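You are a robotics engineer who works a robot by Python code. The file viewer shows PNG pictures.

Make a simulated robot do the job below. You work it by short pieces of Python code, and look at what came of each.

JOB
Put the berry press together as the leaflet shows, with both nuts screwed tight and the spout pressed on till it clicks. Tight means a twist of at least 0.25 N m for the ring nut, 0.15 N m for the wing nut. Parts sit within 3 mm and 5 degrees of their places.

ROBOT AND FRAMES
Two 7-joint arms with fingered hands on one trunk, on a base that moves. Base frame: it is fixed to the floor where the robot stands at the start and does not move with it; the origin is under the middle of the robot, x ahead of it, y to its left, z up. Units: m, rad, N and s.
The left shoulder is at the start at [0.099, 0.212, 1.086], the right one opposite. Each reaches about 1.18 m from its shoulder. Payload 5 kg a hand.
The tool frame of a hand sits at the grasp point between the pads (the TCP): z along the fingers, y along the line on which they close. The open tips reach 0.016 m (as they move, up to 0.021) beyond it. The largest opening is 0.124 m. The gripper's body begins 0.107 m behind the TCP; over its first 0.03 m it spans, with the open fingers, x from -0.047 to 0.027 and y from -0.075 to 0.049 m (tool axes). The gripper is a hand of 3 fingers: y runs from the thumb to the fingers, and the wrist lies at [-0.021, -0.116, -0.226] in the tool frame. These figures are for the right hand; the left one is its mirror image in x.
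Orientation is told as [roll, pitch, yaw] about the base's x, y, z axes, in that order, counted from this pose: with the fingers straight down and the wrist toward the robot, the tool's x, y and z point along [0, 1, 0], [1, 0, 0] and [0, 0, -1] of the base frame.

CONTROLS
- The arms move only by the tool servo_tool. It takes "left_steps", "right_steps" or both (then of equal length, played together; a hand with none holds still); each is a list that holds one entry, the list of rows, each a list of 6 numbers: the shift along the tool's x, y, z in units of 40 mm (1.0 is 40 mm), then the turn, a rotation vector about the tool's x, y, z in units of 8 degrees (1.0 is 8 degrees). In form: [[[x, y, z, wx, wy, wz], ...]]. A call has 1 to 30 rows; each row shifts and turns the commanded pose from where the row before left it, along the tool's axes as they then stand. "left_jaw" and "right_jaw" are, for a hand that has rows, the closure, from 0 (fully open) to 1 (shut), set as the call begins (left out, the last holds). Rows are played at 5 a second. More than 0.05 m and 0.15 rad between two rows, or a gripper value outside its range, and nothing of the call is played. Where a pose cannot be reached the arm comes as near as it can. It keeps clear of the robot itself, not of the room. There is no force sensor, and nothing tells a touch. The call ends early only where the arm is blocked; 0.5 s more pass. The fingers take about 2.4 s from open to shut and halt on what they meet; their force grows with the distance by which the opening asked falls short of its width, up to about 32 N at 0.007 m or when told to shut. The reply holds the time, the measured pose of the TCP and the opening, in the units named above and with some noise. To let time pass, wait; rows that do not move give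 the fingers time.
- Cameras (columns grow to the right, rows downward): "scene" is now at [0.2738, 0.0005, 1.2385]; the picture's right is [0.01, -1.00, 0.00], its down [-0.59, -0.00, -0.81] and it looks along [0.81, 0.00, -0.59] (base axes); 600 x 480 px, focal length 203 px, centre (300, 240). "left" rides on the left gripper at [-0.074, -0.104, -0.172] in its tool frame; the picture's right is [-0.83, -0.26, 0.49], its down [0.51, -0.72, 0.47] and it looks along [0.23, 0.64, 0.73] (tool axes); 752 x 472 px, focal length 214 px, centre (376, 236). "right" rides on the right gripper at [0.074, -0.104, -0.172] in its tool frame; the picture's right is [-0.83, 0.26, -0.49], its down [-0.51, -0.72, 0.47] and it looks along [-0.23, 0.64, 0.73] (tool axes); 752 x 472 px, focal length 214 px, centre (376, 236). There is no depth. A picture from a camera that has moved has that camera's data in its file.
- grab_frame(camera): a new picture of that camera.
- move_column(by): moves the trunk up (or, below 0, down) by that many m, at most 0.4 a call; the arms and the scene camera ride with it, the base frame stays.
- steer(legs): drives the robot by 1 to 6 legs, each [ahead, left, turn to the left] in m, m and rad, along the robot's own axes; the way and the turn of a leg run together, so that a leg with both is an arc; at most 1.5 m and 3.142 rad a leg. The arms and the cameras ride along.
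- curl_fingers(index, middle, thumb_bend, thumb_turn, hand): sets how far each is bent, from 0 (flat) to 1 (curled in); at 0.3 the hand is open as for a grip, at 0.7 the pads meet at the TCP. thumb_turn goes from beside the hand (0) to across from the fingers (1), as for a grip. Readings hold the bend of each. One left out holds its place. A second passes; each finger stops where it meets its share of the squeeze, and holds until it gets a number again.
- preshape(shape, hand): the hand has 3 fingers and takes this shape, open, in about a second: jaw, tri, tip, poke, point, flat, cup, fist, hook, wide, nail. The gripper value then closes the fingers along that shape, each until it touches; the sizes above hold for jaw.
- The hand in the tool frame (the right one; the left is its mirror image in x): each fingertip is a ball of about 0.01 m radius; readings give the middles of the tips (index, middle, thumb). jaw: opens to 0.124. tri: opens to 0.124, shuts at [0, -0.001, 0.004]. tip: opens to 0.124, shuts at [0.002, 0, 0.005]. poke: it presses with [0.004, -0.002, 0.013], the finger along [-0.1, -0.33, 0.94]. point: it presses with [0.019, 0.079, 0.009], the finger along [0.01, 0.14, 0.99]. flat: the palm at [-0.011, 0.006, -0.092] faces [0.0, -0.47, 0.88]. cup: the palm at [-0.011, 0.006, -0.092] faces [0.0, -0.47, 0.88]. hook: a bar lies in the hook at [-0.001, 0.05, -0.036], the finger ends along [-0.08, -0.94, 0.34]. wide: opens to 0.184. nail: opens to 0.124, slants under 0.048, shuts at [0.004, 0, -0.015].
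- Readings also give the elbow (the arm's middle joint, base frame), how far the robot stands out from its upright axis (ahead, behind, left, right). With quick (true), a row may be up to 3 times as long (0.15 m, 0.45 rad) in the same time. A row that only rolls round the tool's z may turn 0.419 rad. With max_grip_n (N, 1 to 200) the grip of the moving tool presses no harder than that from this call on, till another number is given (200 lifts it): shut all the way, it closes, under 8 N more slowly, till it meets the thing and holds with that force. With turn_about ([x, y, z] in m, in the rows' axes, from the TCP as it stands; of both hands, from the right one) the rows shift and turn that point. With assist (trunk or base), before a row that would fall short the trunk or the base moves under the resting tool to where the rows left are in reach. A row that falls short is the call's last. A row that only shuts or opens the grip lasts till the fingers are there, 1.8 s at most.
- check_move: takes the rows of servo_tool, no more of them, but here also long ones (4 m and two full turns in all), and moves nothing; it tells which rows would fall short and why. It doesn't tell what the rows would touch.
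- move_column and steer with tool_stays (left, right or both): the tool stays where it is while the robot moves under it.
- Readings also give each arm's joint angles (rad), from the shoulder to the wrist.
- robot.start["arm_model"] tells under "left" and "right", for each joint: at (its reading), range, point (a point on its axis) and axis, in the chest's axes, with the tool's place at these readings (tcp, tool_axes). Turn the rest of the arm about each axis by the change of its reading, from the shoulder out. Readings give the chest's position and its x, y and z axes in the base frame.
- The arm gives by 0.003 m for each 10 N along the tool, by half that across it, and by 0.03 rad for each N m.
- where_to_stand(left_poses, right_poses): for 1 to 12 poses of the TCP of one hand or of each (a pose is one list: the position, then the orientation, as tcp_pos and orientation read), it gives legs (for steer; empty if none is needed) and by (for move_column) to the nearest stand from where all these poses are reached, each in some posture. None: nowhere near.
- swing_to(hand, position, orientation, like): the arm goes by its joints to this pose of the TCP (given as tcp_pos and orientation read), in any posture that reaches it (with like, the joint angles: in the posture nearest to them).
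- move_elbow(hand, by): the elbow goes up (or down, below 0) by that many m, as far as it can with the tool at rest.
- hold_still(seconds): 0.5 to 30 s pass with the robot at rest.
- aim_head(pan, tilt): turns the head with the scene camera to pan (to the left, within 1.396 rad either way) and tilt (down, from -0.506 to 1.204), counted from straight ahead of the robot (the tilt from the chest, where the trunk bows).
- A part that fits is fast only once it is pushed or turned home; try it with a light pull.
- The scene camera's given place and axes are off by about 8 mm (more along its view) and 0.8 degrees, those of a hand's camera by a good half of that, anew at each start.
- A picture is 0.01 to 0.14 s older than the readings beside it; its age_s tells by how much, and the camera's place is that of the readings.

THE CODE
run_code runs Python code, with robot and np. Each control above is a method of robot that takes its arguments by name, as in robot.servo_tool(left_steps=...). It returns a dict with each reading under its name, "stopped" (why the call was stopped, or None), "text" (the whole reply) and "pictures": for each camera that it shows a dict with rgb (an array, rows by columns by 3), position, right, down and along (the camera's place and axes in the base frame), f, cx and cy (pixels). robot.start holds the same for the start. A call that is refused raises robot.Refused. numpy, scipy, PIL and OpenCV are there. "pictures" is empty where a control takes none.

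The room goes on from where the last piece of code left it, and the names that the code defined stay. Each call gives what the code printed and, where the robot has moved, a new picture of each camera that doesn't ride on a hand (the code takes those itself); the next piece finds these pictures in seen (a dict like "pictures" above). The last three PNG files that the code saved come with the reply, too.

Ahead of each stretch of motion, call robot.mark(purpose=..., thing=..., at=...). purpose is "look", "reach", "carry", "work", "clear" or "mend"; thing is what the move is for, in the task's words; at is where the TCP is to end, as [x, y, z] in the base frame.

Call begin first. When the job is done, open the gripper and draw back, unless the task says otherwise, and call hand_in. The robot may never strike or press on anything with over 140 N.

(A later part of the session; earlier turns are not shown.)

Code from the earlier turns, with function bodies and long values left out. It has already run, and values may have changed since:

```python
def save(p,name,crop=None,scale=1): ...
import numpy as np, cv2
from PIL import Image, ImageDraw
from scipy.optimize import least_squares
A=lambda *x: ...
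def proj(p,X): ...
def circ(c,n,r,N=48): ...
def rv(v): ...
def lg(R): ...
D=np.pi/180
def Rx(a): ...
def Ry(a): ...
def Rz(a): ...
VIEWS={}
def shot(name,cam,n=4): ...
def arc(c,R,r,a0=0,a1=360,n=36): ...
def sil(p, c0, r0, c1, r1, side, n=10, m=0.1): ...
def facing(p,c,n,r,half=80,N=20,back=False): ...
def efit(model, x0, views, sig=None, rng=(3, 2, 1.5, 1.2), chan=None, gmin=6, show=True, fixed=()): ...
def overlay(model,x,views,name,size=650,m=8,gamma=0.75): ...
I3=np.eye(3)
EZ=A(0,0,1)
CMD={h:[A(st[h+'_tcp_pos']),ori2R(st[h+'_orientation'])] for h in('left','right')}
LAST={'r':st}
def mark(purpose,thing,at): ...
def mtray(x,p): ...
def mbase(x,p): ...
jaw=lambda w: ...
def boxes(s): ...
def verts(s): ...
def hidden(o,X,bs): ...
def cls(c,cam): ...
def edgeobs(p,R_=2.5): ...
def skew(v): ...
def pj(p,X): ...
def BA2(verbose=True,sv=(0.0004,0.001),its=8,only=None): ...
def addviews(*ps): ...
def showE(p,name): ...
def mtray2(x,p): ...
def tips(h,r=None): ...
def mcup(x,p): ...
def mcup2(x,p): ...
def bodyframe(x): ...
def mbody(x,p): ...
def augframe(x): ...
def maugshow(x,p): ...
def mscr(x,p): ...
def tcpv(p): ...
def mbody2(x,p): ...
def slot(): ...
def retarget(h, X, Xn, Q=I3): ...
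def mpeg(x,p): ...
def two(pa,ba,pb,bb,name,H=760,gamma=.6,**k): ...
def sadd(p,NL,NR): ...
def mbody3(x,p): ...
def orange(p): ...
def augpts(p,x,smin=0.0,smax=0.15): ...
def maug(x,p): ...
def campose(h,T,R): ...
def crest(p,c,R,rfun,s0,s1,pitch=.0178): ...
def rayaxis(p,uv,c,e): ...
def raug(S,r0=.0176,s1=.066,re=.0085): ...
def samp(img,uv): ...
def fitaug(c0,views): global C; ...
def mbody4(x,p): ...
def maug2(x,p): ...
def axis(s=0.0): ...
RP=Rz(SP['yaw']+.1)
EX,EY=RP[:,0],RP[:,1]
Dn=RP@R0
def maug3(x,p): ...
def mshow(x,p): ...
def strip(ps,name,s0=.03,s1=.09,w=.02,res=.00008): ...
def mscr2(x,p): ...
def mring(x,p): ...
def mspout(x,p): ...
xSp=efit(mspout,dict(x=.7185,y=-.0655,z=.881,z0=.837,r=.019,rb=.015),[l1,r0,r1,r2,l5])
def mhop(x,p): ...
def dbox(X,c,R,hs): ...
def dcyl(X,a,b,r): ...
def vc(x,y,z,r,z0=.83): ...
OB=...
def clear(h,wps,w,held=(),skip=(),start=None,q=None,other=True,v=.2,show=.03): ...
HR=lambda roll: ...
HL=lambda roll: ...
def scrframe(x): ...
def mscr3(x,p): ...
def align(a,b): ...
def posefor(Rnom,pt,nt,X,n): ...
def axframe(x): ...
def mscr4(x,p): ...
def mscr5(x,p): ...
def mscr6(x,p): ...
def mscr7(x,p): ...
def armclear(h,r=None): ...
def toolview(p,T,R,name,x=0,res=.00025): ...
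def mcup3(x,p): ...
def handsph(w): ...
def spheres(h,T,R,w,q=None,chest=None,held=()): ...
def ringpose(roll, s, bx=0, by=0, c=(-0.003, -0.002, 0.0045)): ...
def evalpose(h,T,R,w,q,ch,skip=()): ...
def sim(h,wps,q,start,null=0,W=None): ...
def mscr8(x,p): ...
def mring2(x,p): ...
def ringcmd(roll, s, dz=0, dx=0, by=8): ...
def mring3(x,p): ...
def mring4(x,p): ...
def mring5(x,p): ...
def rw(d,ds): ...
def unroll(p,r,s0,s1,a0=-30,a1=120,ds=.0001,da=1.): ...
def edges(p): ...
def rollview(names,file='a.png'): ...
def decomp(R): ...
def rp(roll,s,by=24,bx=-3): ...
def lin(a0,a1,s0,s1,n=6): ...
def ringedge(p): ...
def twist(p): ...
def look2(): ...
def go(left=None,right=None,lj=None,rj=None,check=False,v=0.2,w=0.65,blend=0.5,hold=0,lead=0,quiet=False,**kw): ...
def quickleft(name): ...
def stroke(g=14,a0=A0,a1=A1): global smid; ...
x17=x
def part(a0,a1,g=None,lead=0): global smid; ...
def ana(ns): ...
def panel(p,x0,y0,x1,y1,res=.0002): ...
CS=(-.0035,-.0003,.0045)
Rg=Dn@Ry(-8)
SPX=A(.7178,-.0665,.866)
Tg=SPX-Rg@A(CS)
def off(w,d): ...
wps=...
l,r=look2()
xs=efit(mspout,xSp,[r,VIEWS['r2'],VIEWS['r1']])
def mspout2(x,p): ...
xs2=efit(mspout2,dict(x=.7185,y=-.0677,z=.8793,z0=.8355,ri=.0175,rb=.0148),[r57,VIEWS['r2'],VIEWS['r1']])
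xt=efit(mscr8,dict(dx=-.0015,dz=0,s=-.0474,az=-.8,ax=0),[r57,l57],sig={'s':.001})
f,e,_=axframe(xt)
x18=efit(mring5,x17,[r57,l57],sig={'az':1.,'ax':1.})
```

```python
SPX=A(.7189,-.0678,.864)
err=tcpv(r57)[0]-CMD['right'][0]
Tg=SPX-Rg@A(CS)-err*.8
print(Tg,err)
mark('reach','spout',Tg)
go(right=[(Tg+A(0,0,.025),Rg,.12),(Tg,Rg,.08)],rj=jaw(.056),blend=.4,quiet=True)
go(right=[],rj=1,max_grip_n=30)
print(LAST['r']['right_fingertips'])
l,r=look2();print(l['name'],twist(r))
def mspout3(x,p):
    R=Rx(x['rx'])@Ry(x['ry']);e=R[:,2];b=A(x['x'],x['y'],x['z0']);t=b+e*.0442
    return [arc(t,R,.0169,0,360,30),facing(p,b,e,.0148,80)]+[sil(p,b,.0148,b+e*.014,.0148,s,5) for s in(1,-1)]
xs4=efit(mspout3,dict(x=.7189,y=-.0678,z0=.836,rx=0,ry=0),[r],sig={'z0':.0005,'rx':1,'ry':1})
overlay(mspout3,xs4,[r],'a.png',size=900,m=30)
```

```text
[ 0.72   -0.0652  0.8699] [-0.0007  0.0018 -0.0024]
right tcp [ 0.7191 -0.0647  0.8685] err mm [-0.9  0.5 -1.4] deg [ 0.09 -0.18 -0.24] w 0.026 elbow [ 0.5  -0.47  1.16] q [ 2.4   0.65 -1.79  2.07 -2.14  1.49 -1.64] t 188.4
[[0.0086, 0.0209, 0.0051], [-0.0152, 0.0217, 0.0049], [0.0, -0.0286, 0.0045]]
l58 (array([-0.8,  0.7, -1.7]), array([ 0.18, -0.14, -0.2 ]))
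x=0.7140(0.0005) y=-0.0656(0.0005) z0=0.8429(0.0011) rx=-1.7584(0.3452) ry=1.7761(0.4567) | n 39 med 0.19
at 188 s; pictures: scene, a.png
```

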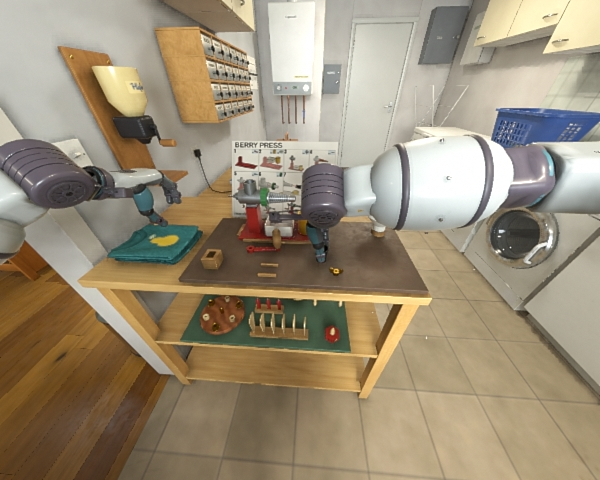

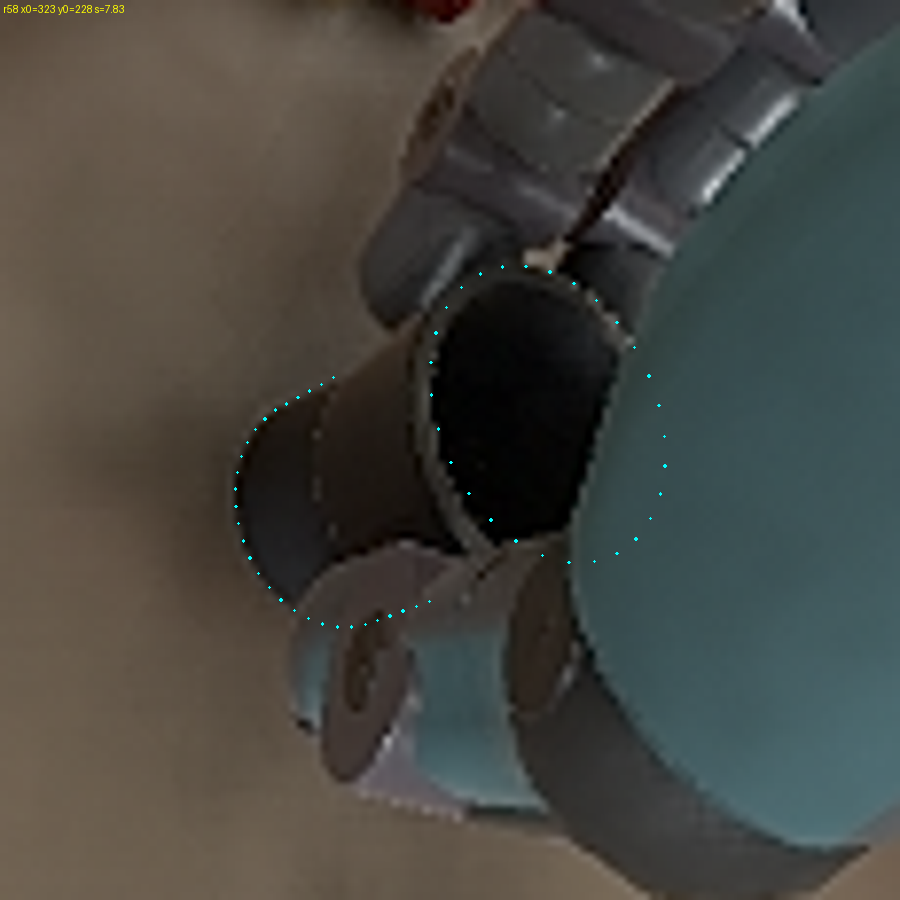

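```python
def mspout4(x,p):
    R=Rx(x['rx'])@Ry(x['ry']);e=R[:,2];b=A(x['x'],x['y'],x['z0']);t=b+e*.0442
    a=arc(t,R,.0169,0,360,48)[:-1];uv=proj(p,a)
    keep=(uv[:,0]<400)&(uv[:,1]<295);k=np.argmin(keep);a=np.roll(a,-k,0)[np.roll(keep,-k)]
    fb=facing(p,b,e,.0148,85,24);u=proj(p,fb)
    return [a[:x.get('na',16)] if len(a)>=16 else a,fb[:15] if u[0,1]<u[-1,1] else fb[-15:],sil(p,b,.0148,b+e*.014,.0148,1 if proj(p,sil(p,b,.0148,b+e*.014,.0148,1,5))[0,1]<295 else -1,5)]
def visarc(p,c,R,r,test,n=16):
    aa=np.arange(0,360,3.);P=arc(c,R,r,0,357,120);k=test(proj(p,P));i=np.argmin(k);idx=np.roll(np.arange(120),-i)[np.roll(k,-i)]
    a0=aa[idx[0]];return a0,a0+3*(len(idx)-1)
x0=dict(x=.7172,y=-.0678,z0=.836,rx=0,ry=0)
RIM=visarc(r58,A(.7172,-.0678,.8802),I3,.0169,lambda u:(u[:,0]<399)&(u[:,1]<294))
BOT=visarc(r58,A(.7172,-.0678,.836),I3,.0148,lambda u:((u[:,0]<358)&(u[:,1]<302)))
print(RIM,BOT)
def mspout4(x,p):
    R=Rx(x['rx'])@Ry(x['ry']);e=R[:,2];b=A(x['x'],x['y'],x['z0']);t=b+e*.0442
    return [arc(t,R,.0169,*RIM,22),arc(b,R,.0148,*BOT,16),sil(p,b,.0148,b+e*.014,.0148,SS,5)]
for SS in(1,-1):
    if proj(r58,mspout4(x0,r58)[2])[0,1]<295: break
xs4=efit(mspout4,x0,[r58],fixed=('z0',),sig={'rx':3,'ry':3},rng=(2,1.5,1.2))
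overlay(mspout4,xs4,[r58],'a.png',size=900,m=20)
T,R=tcpv(r58);e=(Rx(xs4['rx'])@Ry(xs4['ry']))[:,2]
held_b=R.T@(A(xs4['x'],xs4['y'],xs4['z0'])-T);held_n=R.T@(-e);print(held_b,held_n)
```

```text
(np.float64(342.0), np.float64(513.0)) (np.float64(54.0), np.float64(153.0))
x=0.7172(0.0002) y=-0.0687(0.0001) rx=0.2100(0.1839) ry=0.6815(0.2842) | n 45 med 0.08
[ 0.0001 -0.0018  0.0325] [ 0.139  -0.0145  0.9902]
at 188 s; pictures: a.png
```

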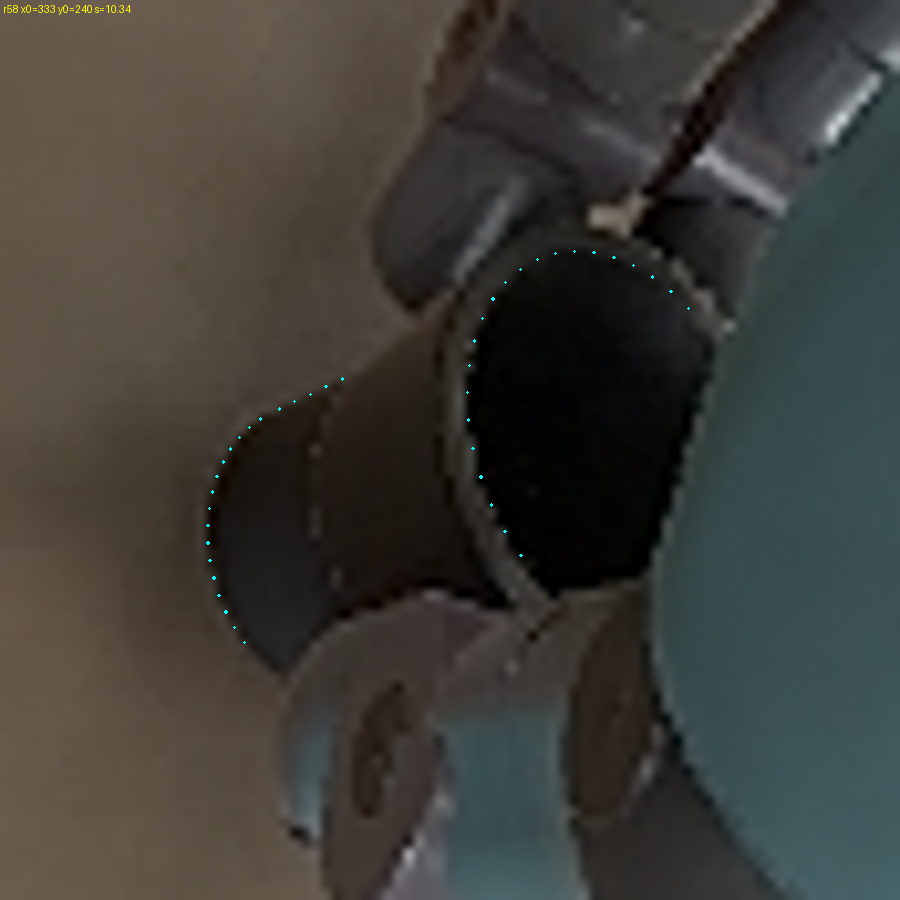

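```python
TIP=A(-.002,0,-.0012)
def spcmd(s,roll=8,d=TIP): return posefor(HR(roll)@Ry(-8),held_b,held_n,axis(s)+RP@A(d),EY)
p,R=CMD['right'];Tp,Rp=spcmd(-.153)
def slerp(Ra,Rb,t): return rv(lg(Rb@Ra.T)*t)@Ra
wps=[(p+A(0,0,.035),R,.12),(A(.765,-.075,.975),slerp(R,Rp,.45)),(Tp-EY*.025+A(-.012,0,.008),slerp(R,Rp,.93)),(Tp,Rp,.06)]
OB.pop('spout',None)
q=clear('right',wps,.026,held=[(held_b-held_n*.012,.018),(held_b-held_n*.035,.021)],show=.035)
go(right=wps,check=True)
mark('carry','spout',spcmd(-.128)[0])
go(right=wps)
l,r=look2();print(l['name'],twist(r),LAST['r']['right_fingertips'])
two(r,(290,200,450,360),l,(600,0,752,152),'a.png',grid=20)
```

```text
held-table -5@0; held-scr 5@39; index-table 17@0; thumb-table 19@0; middle-table 20@0; middle-cup 27@39; index-scr 30@39; thumb-scr 31@39; held-cup 32@39; middle-scr 33@39 | ik 0.000 [ 1.94  0.9  -1.41  1.78 -1.74  0.19 -1.55] elbow [ 0.42 -0.56  1.01]
18 rows: every row is in reach
right fingertips at the last pose, as now bent (base frame): [[0.879, -0.028, 0.977], [0.876, -0.031, 0.953], [0.831, -0.027, 0.975]]
right tcp [ 0.8563 -0.0321  0.974 ] err mm [-1.4  0.9 -0.2] deg [ 0.01  0.08 -0.08] w 0.023 elbow [ 0.42 -0.56  1.01] q [ 1.93  0.9  -1.41  1.77 -1.73  0.18 -1.55] t 192.5
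l59 (array([-1.1,  1. , -1.2]), array([ 0.09,  0.11, -0.05])) [[0.0092, 0.0203, 0.0053], [-0.0154, 0.0203, 0.0052], [0.0013, -0.0245, 0.0034]]
a.png box (290, 200, 450, 360) scale 4.75
a.png box (600, 0, 752, 152) scale 5.0
at 193 s; pictures: scene, a.png
```

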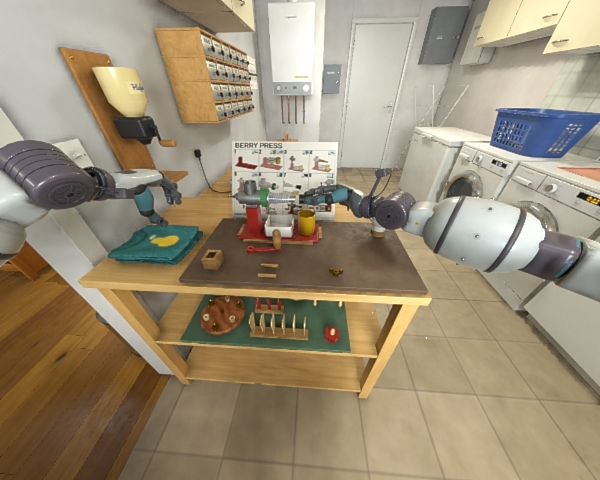

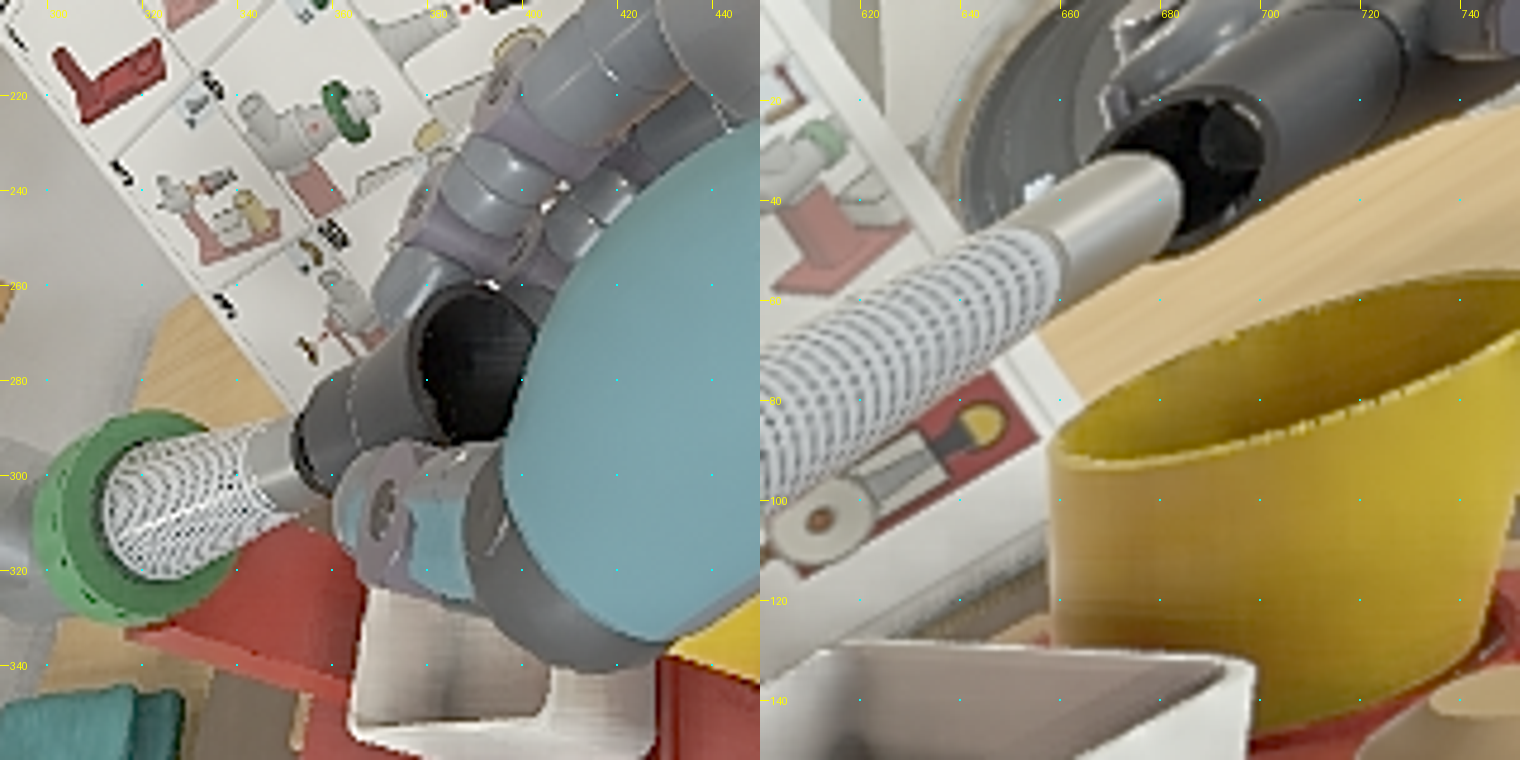

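```python
def mtip(x,p):
    f,e,Rc=axframe(x);t=f-e*.095
    if p['name']=='r59': return [sil(p,f-e*.030,.0167,f-e*.075,.0116,s,10) for s in(1,-1)]+[sil(p,f-e*.079,x['rt'],f-e*.090,x['rt'],s,5) for s in(1,-1)]
    o=[sil(p,f-e*.024,.0174,f-e*.075,.0116,s,10) for s in(1,-1)]+[sil(p,f-e*.078,x['rt'],t,x['rt'],s,6) for s in(1,-1)]
    return o+[facing(p,t,e,x['rt'],75)]
xt2=efit(mtip,{**xt,'rt':.011},[r57,l57,r59,l59],sig={'s':.001})
f,e,_=axframe(xt2);tipX=f-e*.095;print((tipX-axis())@RP,e@RP)
overlay(mtip,xt2,[r59,l59],'b.png',size=800)
T,R=tcpv(r59);b=T+R@held_b;n_=R@held_n;print((b-axis())@RP,n_@RP)
d=(b-axis())@RP
x0=dict(dx=d[0],s=d[1],dz=d[2],az=-np.degrees((n_@RP)[0]),ax=np.degrees((n_@RP)[2]),rbi=.0118)
t_,e_,Rc=axframe(x0)
RIM=visarc(r59,t_-e_*.0442,Rc,.0169,lambda u:(u[:,0]<399)&(u[:,1]<290));BOT=visarc(r59,t_,Rc,.0148,lambda u:(u[:,0]<358)&(u[:,1]<303))
LB=visarc(l59,t_,Rc,.0118,lambda u:(u[:,0]>686)|(u[:,1]<27))
def msp(x,p):
    b,e,Rc=axframe(x)
    if p['cam']=='right':
        ss=[sil(p,b,.0148,b-e*.014,.0148,s,5) for s in(1,-1)];ss=min(ss,key=lambda c:proj(p,c)[0,1])
        return [arc(b-e*.0442,Rc,.0169,*RIM,22),arc(b,Rc,.0148,*BOT,16),ss]
    ss=[sil(p,b,.0148,b-e*.014,.0148,s,6) for s in(1,-1)];ss=max(ss,key=lambda c:proj(p,c)[0,1])
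    return [arc(b,Rc,x['rbi'],*LB,22),ss,facing(p,b-e*.0155,e,.0148,60,14)]
xq=efit(msp,x0,[r59,l59],sig={'az':3,'ax':3},rng=(2.5,1.5,1.2))
overlay(msp,xq,[r59,l59],'a.png',size=800,m=14)
```

```text
dx=-0.0013(0.0004) dz=-0.0016(0.0002) s=-0.0465(0.0001) az=-0.8253(0.2639) ax=0.0813(0.1625) rt=0.0111(0.0001) | n 175 med 0.16
[-0.0027 -0.1415 -0.0017] [0.0144 0.9999 0.0014]
[-0.0031 -0.1519 -0.0024] [0.0009 1.     0.0016]
dx=-0.0037(0.0002) s=-0.1500(0.0002) dz=-0.0010(0.0001) az=4.3938(0.4142) ax=2.7382(0.2893) rbi=0.0126(0.0002) | n 65 med 0.31
at 193 s; pictures: b.png, a.png
```

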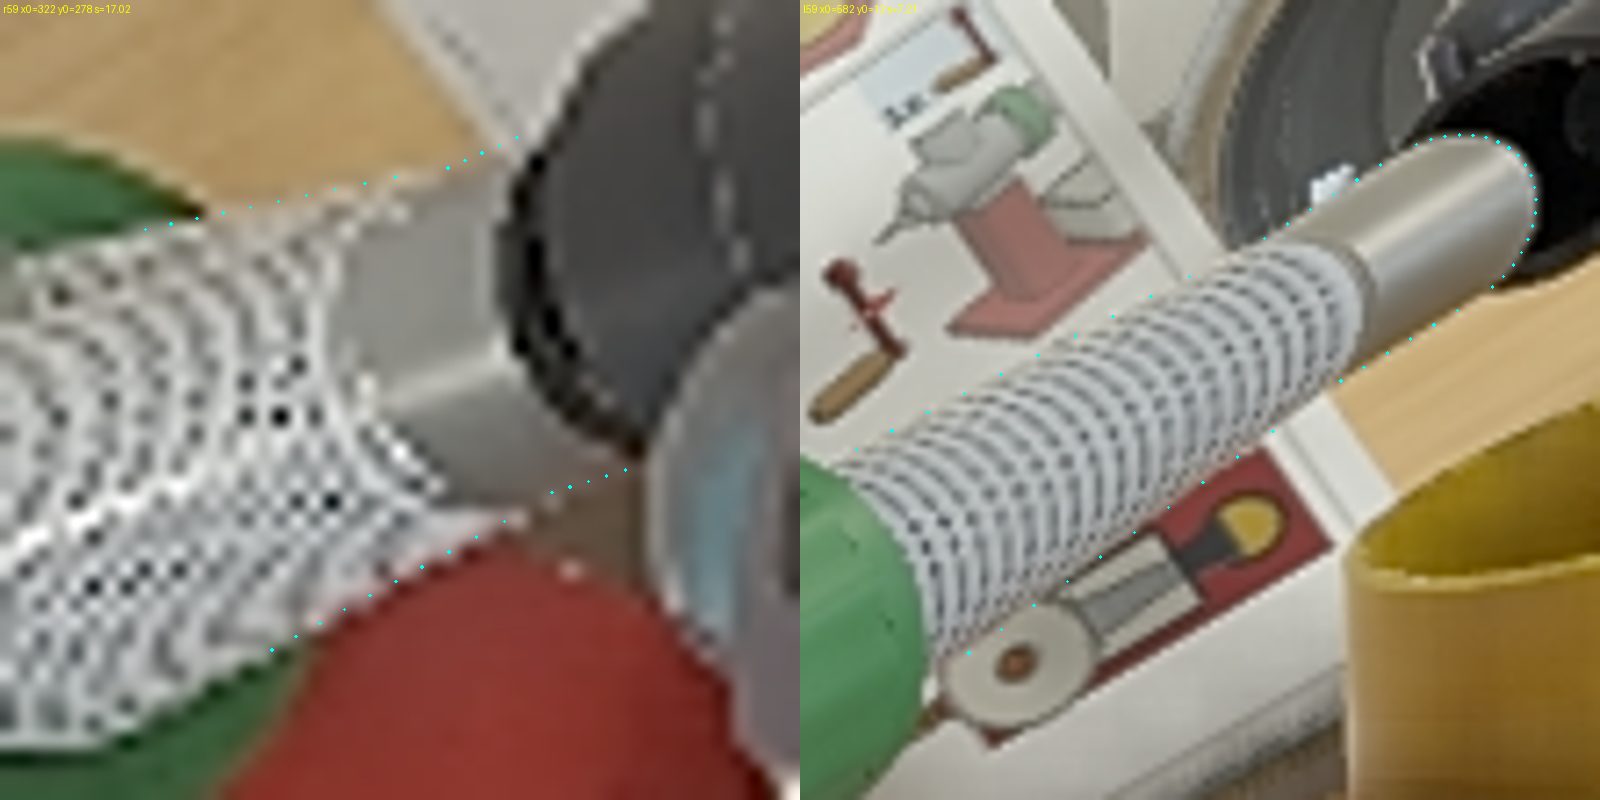

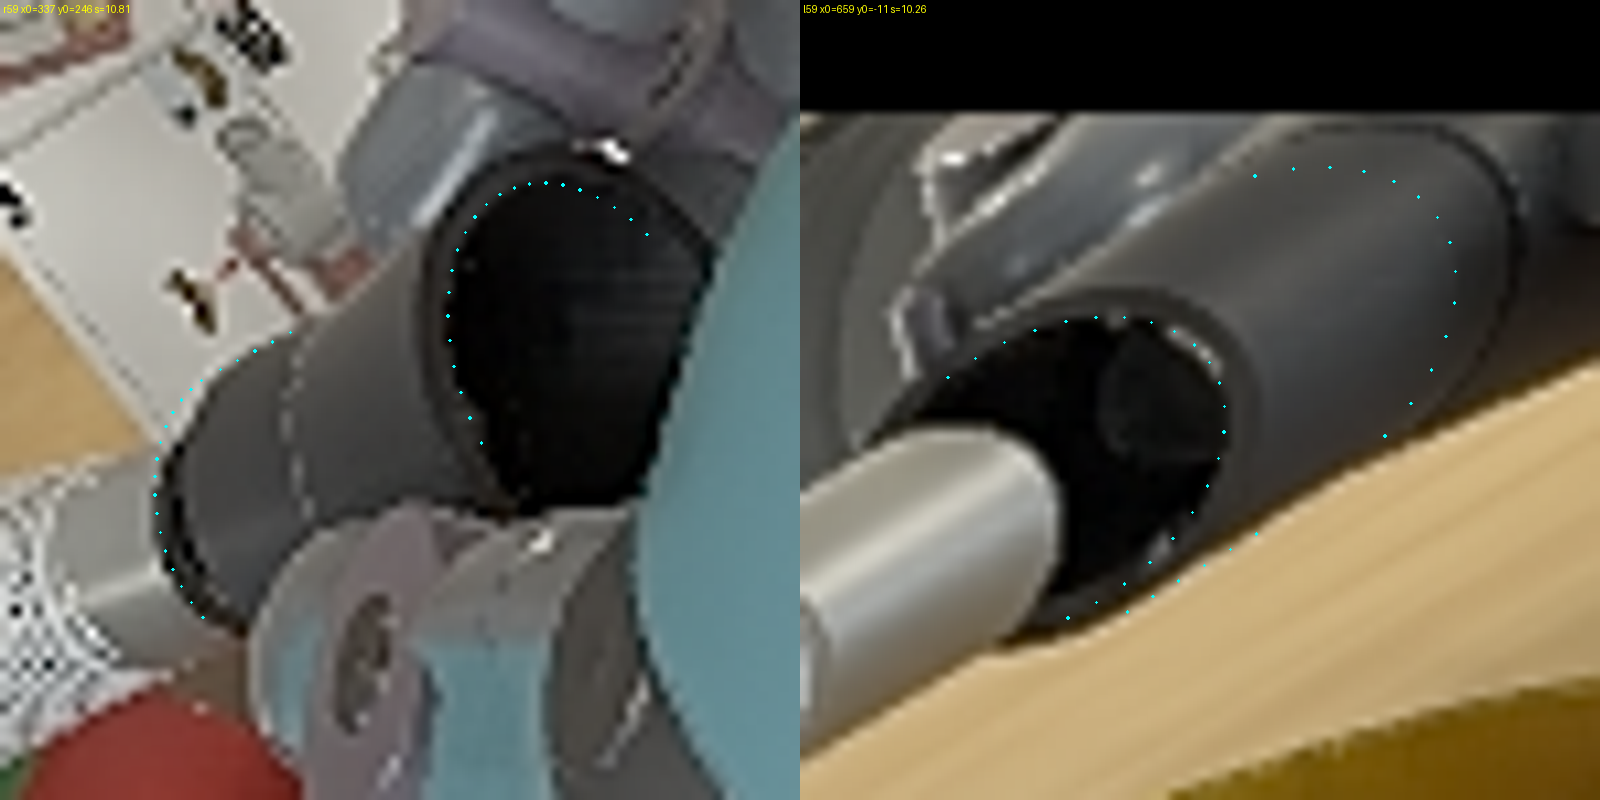

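```python
def mfit(curves,x0,sig={},fixed=()):
    # curves: list of (view, fn(x,p)->Nx3 polyline, Kx2 pixel points)
    free=[k for k in x0 if k not in fixed]
    def f(v):
        x={**x0,**dict(zip(free,v))};r=[]
        for p,fn,P in curves:
            u=proj(p,fn(x,p));a=u[:-1];d=u[1:]-a;P=A(P)
            t=np.clip(((P[:,None]-a)*d).sum(2)/(d*d).sum(1),0,1);e=P[:,None]-(a+t[...,None]*d);j=(e*e).sum(2).argmin(1);i=np.arange(len(P))
            r.append((e[i,j,0]*d[j,1]-e[i,j,1]*d[j,0])/np.linalg.norm(d[j],axis=1))
        r.append(A([.3*(x[k]-x0[k])/s for k,s in sig.items()]).ravel() if sig else np.zeros(0));return np.concatenate(r)
    o=least_squares(f,[x0[k] for k in free],x_scale='jac',loss='soft_l1',f_scale=.5);sd=.3*np.sqrt(np.diag(np.linalg.inv(o.jac.T@o.jac)))
    print(' '.join('%s=%.4f(%.4f)'%t for t in zip(free,o.x,sd)),'rms %.2f'%np.sqrt(np.mean(o.fun**2)));return {**x0,**dict(zip(free,o.x))}
pr=lambda L:A(L)/10.81+[337,246]
pl=lambda L:(A(L)-[800,0])/10.26+[659,-11]
def cs(d,r):
    def fn(x,p):
        b,e,Rc=axframe(x);return arc(b-e*(x[d] if isinstance(d,str) else d),Rc,x[r] if isinstance(r,str) else r,0,360,90)
    return fn
def sl(side):
    def fn(x,p):
        b,e,Rc=axframe(x);ss=[sil(p,b,.0148,b-e*.02,.0148,s,6,-.3) for s in(1,-1)];return sorted(ss,key=lambda c:proj(p,c)[0,1])[side]
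    return fn
C=[(r59,cs(0,.0148),pr([(215,378),(200,405),(186,450),(183,490),(192,545),(215,590),(240,612)])),
(r59,cs(.0442,.0169),pr([(452,300),(460,245),(490,200),(550,178),(620,192),(690,243),(455,360),(480,430),(510,490)])),
(r59,cs('hs',.0148),pr([(305,345),(292,390),(290,420),(298,470),(308,510)])),
(r59,sl(0),pr([(260,352),(290,340)])),
(l59,cs(0,'rbi'),pl([(948,378),(1035,330),(1120,318),(1195,345),(1224,405),(1207,486),(1170,545),(1100,595)])),
(l59,cs(0,.0148),pl([(1120,288),(1230,325),(1262,400),(1040,642)])),
(l59,cs('hs',.0148),pl([(1400,122),(1480,155),(1518,225),(1500,315),(1455,390)])),
(l59,sl(1),pl([(1150,597),(1250,532),(1400,440)]))]
xq=mfit(C,{**x0,'hs':.018})
def mspv(x,p): return [fn(x,p)[::3] for q,fn,_ in C if q is p]
overlay(mspv,xq,[r59,l59],'a.png',size=800,m=8)
b,e,_=axframe(xq);print(R.T@(b-T),R.T@e,held_b,held_n)
```

```text
dx=-0.0020(0.0001) s=-0.1533(0.0002) dz=-0.0018(0.0001) az=0.4756(0.3632) ax=-0.2513(0.2522) rbi=0.0124(0.0001) hs=0.0185(0.0002) rms 0.33
[ 0.0006 -0.0007  0.031 ] [ 0.1318 -0.0227  0.991 ] [ 0.0001 -0.0018  0.0325] [ 0.139  -0.0145  0.9902]
at 193 s; pictures: a.png
```

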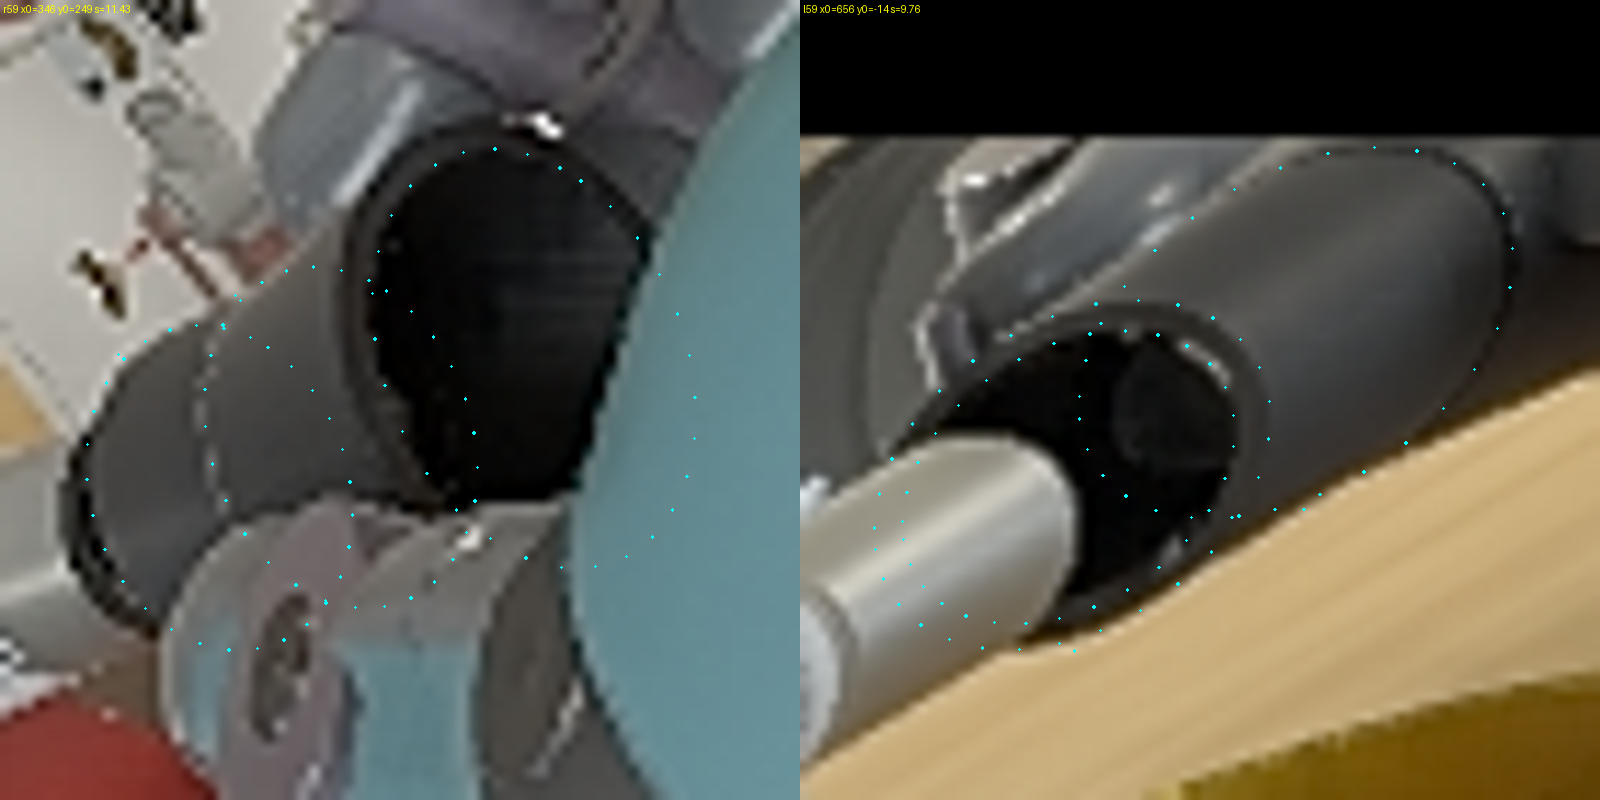

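```python
held_b,held_n=R.T@(b-T),R.T@e
ES=axframe(xt2)[1]
mark('work','spout',spcmd(-.127)[0])
Qa=align(e,ES);Qa=rv(lg(Qa)*.6)
w1=retarget('right',b,tipX-ES*.005,Qa);w2=retarget('right',b,tipX+ES*.012,Qa)
go(right=[(*w1,.03),(*w2,.025)],blend=.3)
def spnow():
    l,r=look2();T,R=tcpv(r);print(l['name'],twist(r),LAST['r']['right_gripper_width'],LAST['r']['right_fingertips'],'mouth by hand',np.round((T+R@held_b-axis())@RP*1000,1));return l,r
l,r=spnow()
two(r,(310,220,430,340),l,(620,0,740,120),'a.png',grid=20,curves=[circ(axis(s)+RP@A(-.0025,0,-.0017),EY,.0148) for s in(-.1295,)])
```

```text
right tcp [ 0.8565 -0.0085  0.973 ] err mm [-1.6  0.8 -1.1] deg [-0.06  0.19 -0.23] w 0.023 elbow [ 0.42 -0.55  0.98] q [ 1.85  0.85 -1.3   1.78 -1.99  0.26 -1.34] t 194.2
l60 (array([-1.5,  0.7, -1.7]), array([-0.09,  0.16, -0.28])) 0.023 [[0.0092, 0.0203, 0.0053], [-0.0154, 0.0203, 0.0052], [-0.0011, -0.024, 0.0031]] mouth by hand [  -2.8 -129.9   -2.3]
a.png box (310, 220, 430, 340) scale 6.333
a.png box (620, 0, 740, 120) scale 6.333
at 194 s; pictures: scene, a.png
```

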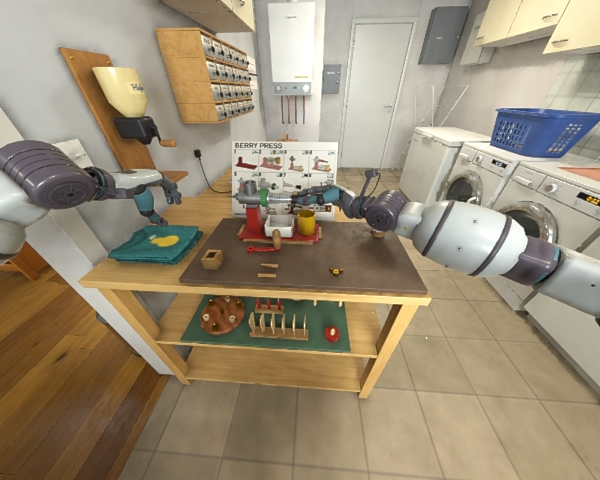

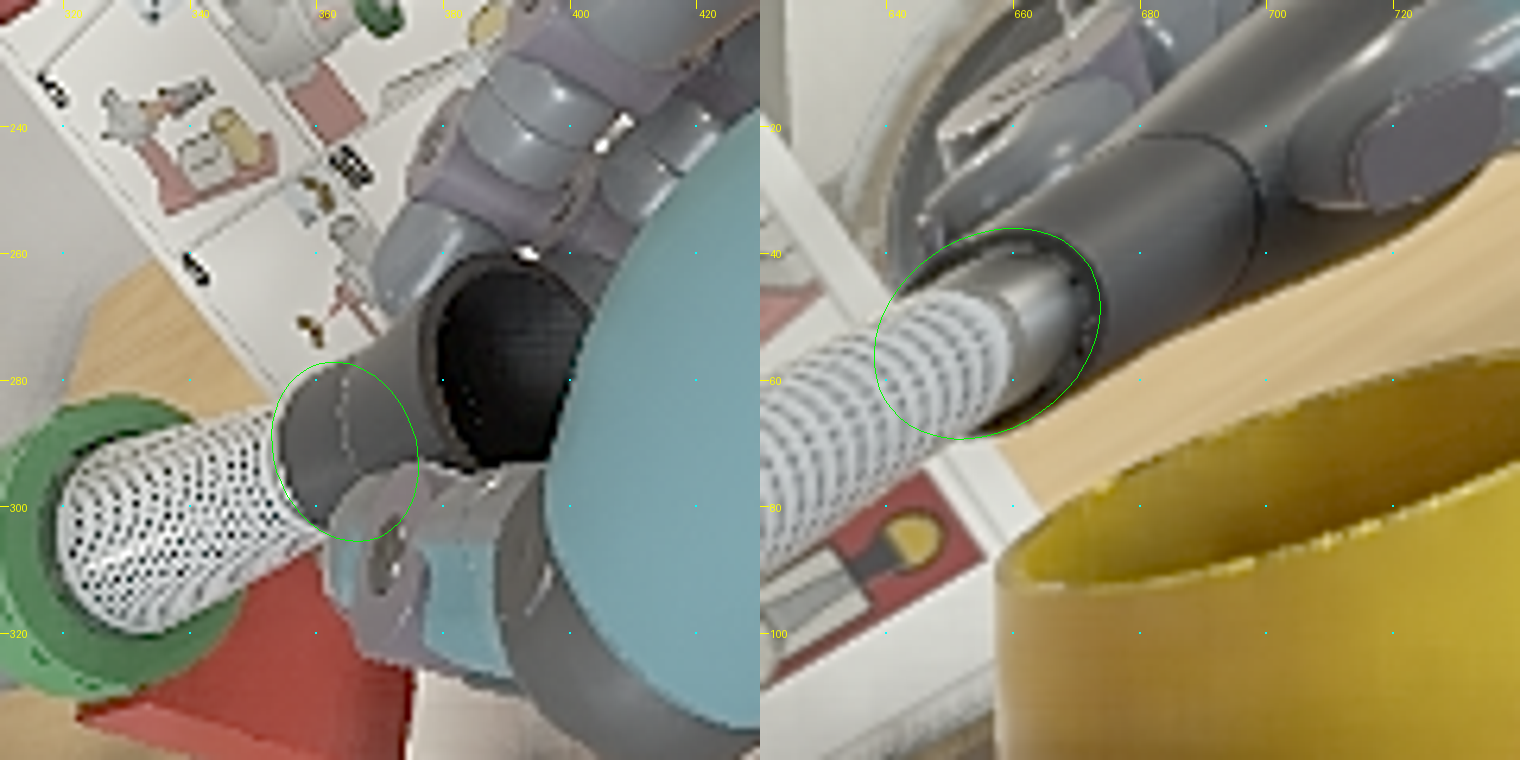

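```python
p,R=CMD['right']
go(right=[(p+ES*.008,R,.012)],blend=.2,quiet=True)
l,r=spnow()
two(r,(310,220,430,340),l,(620,0,740,120),'a.png',grid=20,curves=[circ(axis(s)+RP@A(-.0025,0,-.0017),EY,.0148) for s in(-.1295,-.1235)])
```

```text
l61 (array([-1.2, -3.6, -0.8]), array([ 0.  ,  0.04, -0.36])) 0.023 [[0.009, 0.0186, 0.004], [-0.0159, 0.019, 0.0043], [-0.0011, -0.024, 0.0031]] mouth by hand [  -2.3 -126.2   -1.4]
a.png box (310, 220, 430, 340) scale 6.333
a.png box (620, 0, 740, 120) scale 6.333
at 196 s; pictures: scene, a.png
```

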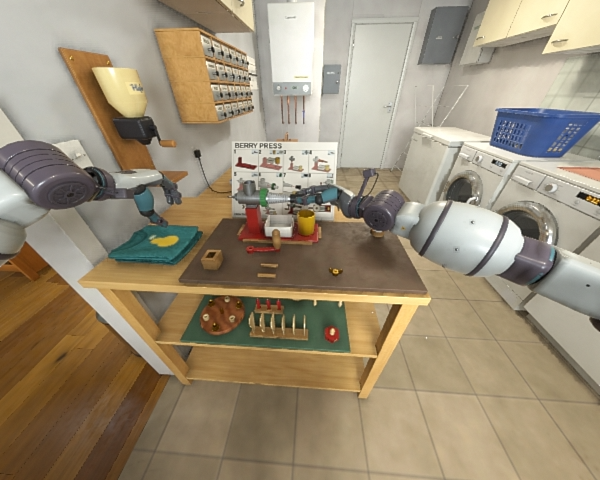

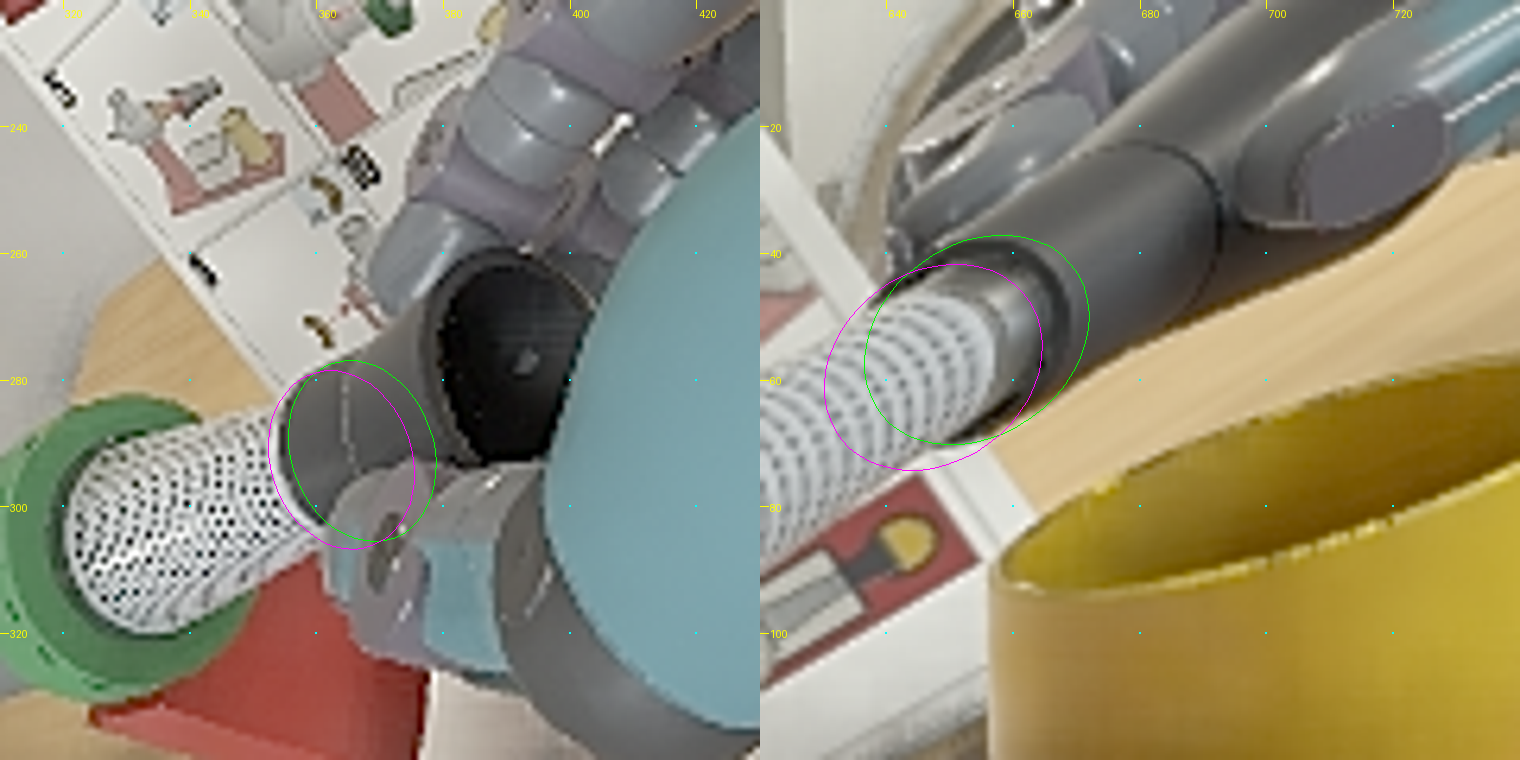

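```python
p,R=CMD['right']
go(right=[(p+ES*.0045,R,.010)],blend=.2,quiet=True)
l,r=spnow()
def spmouth(p):
    # profile along the top-near side of the tip: light steel to dark spout
    ss=np.arange(-.150,-.115,.0001);out=[]
    for rr in(.0148,):
        aa=np.arange(10,50,2.)*D
        X=axis()+RP@A(-.0025,0,-.0017)+ss[None,:,None]*EY+rr*(-np.cos(aa)[:,None,None]*EX+np.sin(aa)[:,None,None]*EZ)
        out.append(samp(p['rgb'],proj(p,X)))
    return out[0],ss
ims=[]
for n in(60,61,62):
    im,ss=spmouth(VIEWS['l%d'%n]);ims.append(cv2.resize(255*(np.clip(im,0,255)/255)**.6,(1400,120),interpolation=cv2.INTER_CUBIC))
I=Image.fromarray(np.clip(np.vstack(ims),0,255).astype(np.uint8));d=ImageDraw.Draw(I)
for k in range(0,1400,40): d.line([(k,0),(k,6)],fill=(255,255,0));d.text((k,8),str(-150+k//40),fill=(255,255,0))
I.save('b.png')
two(r,(310,220,430,340),l,(620,0,740,120),'a.png',grid=20,curves=[circ(axis(s)+RP@A(-.0025,0,-.0017),EY,.0148) for s in(-.1295,-.1235)])
```

```text
l62 (array([-0.8, -7.4, -0.4]), array([ 0.05, -0.01, -0.41])) 0.023 [[0.009, 0.0186, 0.004], [-0.0159, 0.019, 0.0043], [0.0002, -0.0227, 0.0033]] mouth by hand [  -1.8 -125.5   -1. ]
a.png box (310, 220, 430, 340) scale 6.333
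a.png box (620, 0, 740, 120) scale 6.333
at 197 s; pictures: scene, b.png, a.png
```

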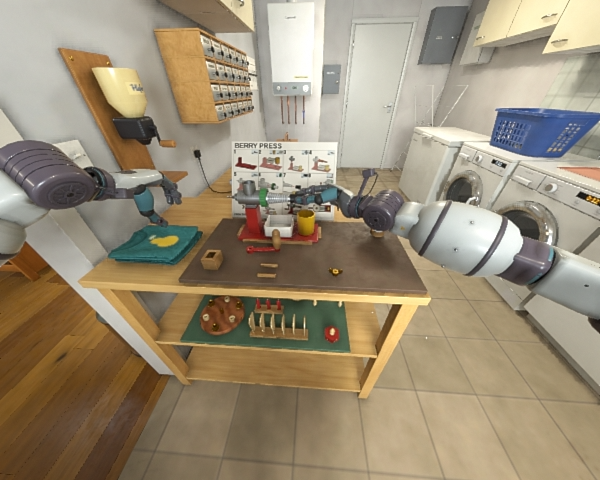

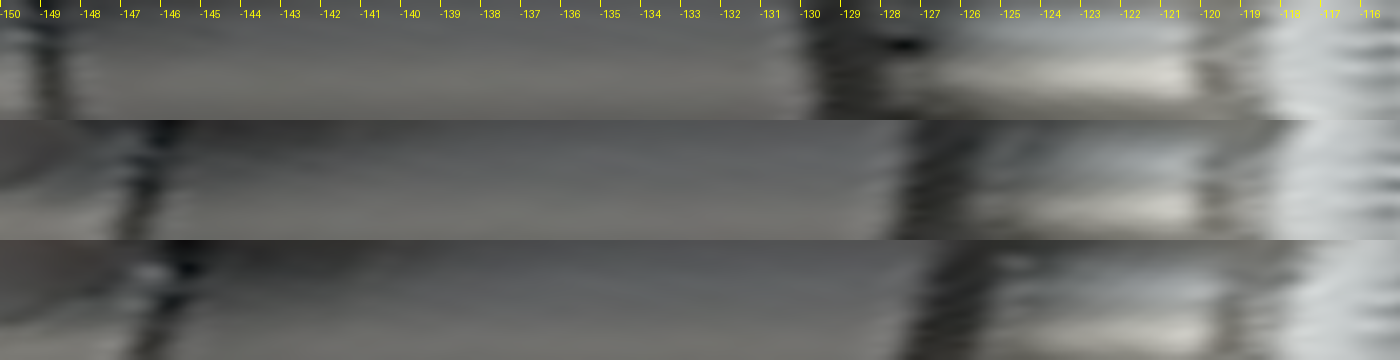

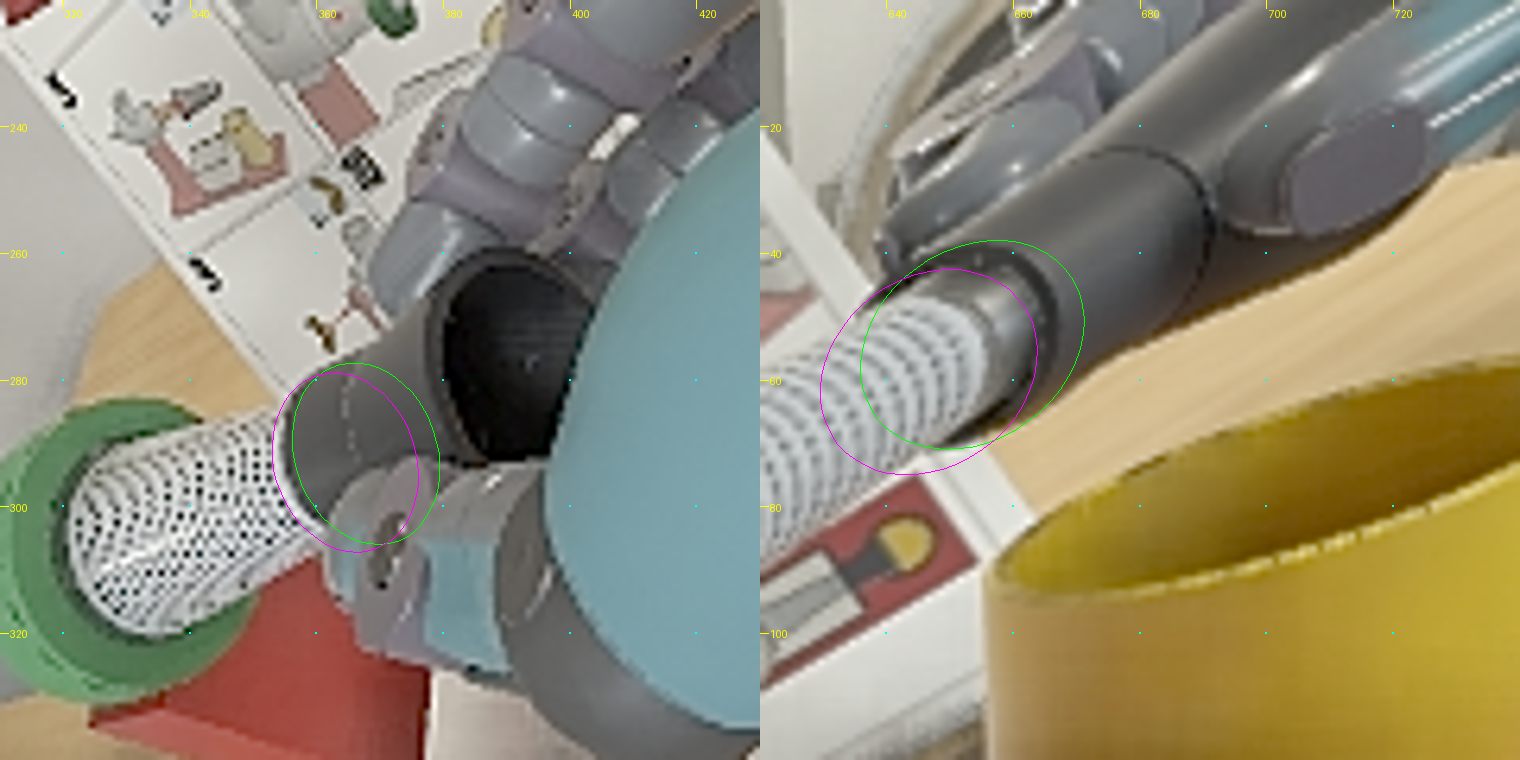

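```python
p,R=CMD['right']
go(right=[(p-ES*.0115,R,.02)],blend=.2,quiet=True)
l,r=spnow()
ims=[]
for n in(60,61,62,63):
    im,ss=spmouth(VIEWS['l%d'%n]);ims.append(cv2.resize(255*(np.clip(im,0,255)/255)**.6,(1400,120),interpolation=cv2.INTER_CUBIC))
I=Image.fromarray(np.clip(np.vstack(ims),0,255).astype(np.uint8));d=ImageDraw.Draw(I)
for k in range(0,1400,40): d.line([(k,0),(k,6)],fill=(255,255,0));d.text((k,8),str(-150+k//40),fill=(255,255,0))
I.save('b.png')
```

```text
l63 (array([-1.6,  2.4, -1.7]), array([-0.06,  0.08, -0.25])) 0.0223 [[0.0082, 0.0192, 0.0038], [-0.0152, 0.0202, 0.0045], [-0.0006, -0.0241, 0.0028]] mouth by hand [  -2.9 -127.1   -2.3]
at 198 s; pictures: scene, b.png
```

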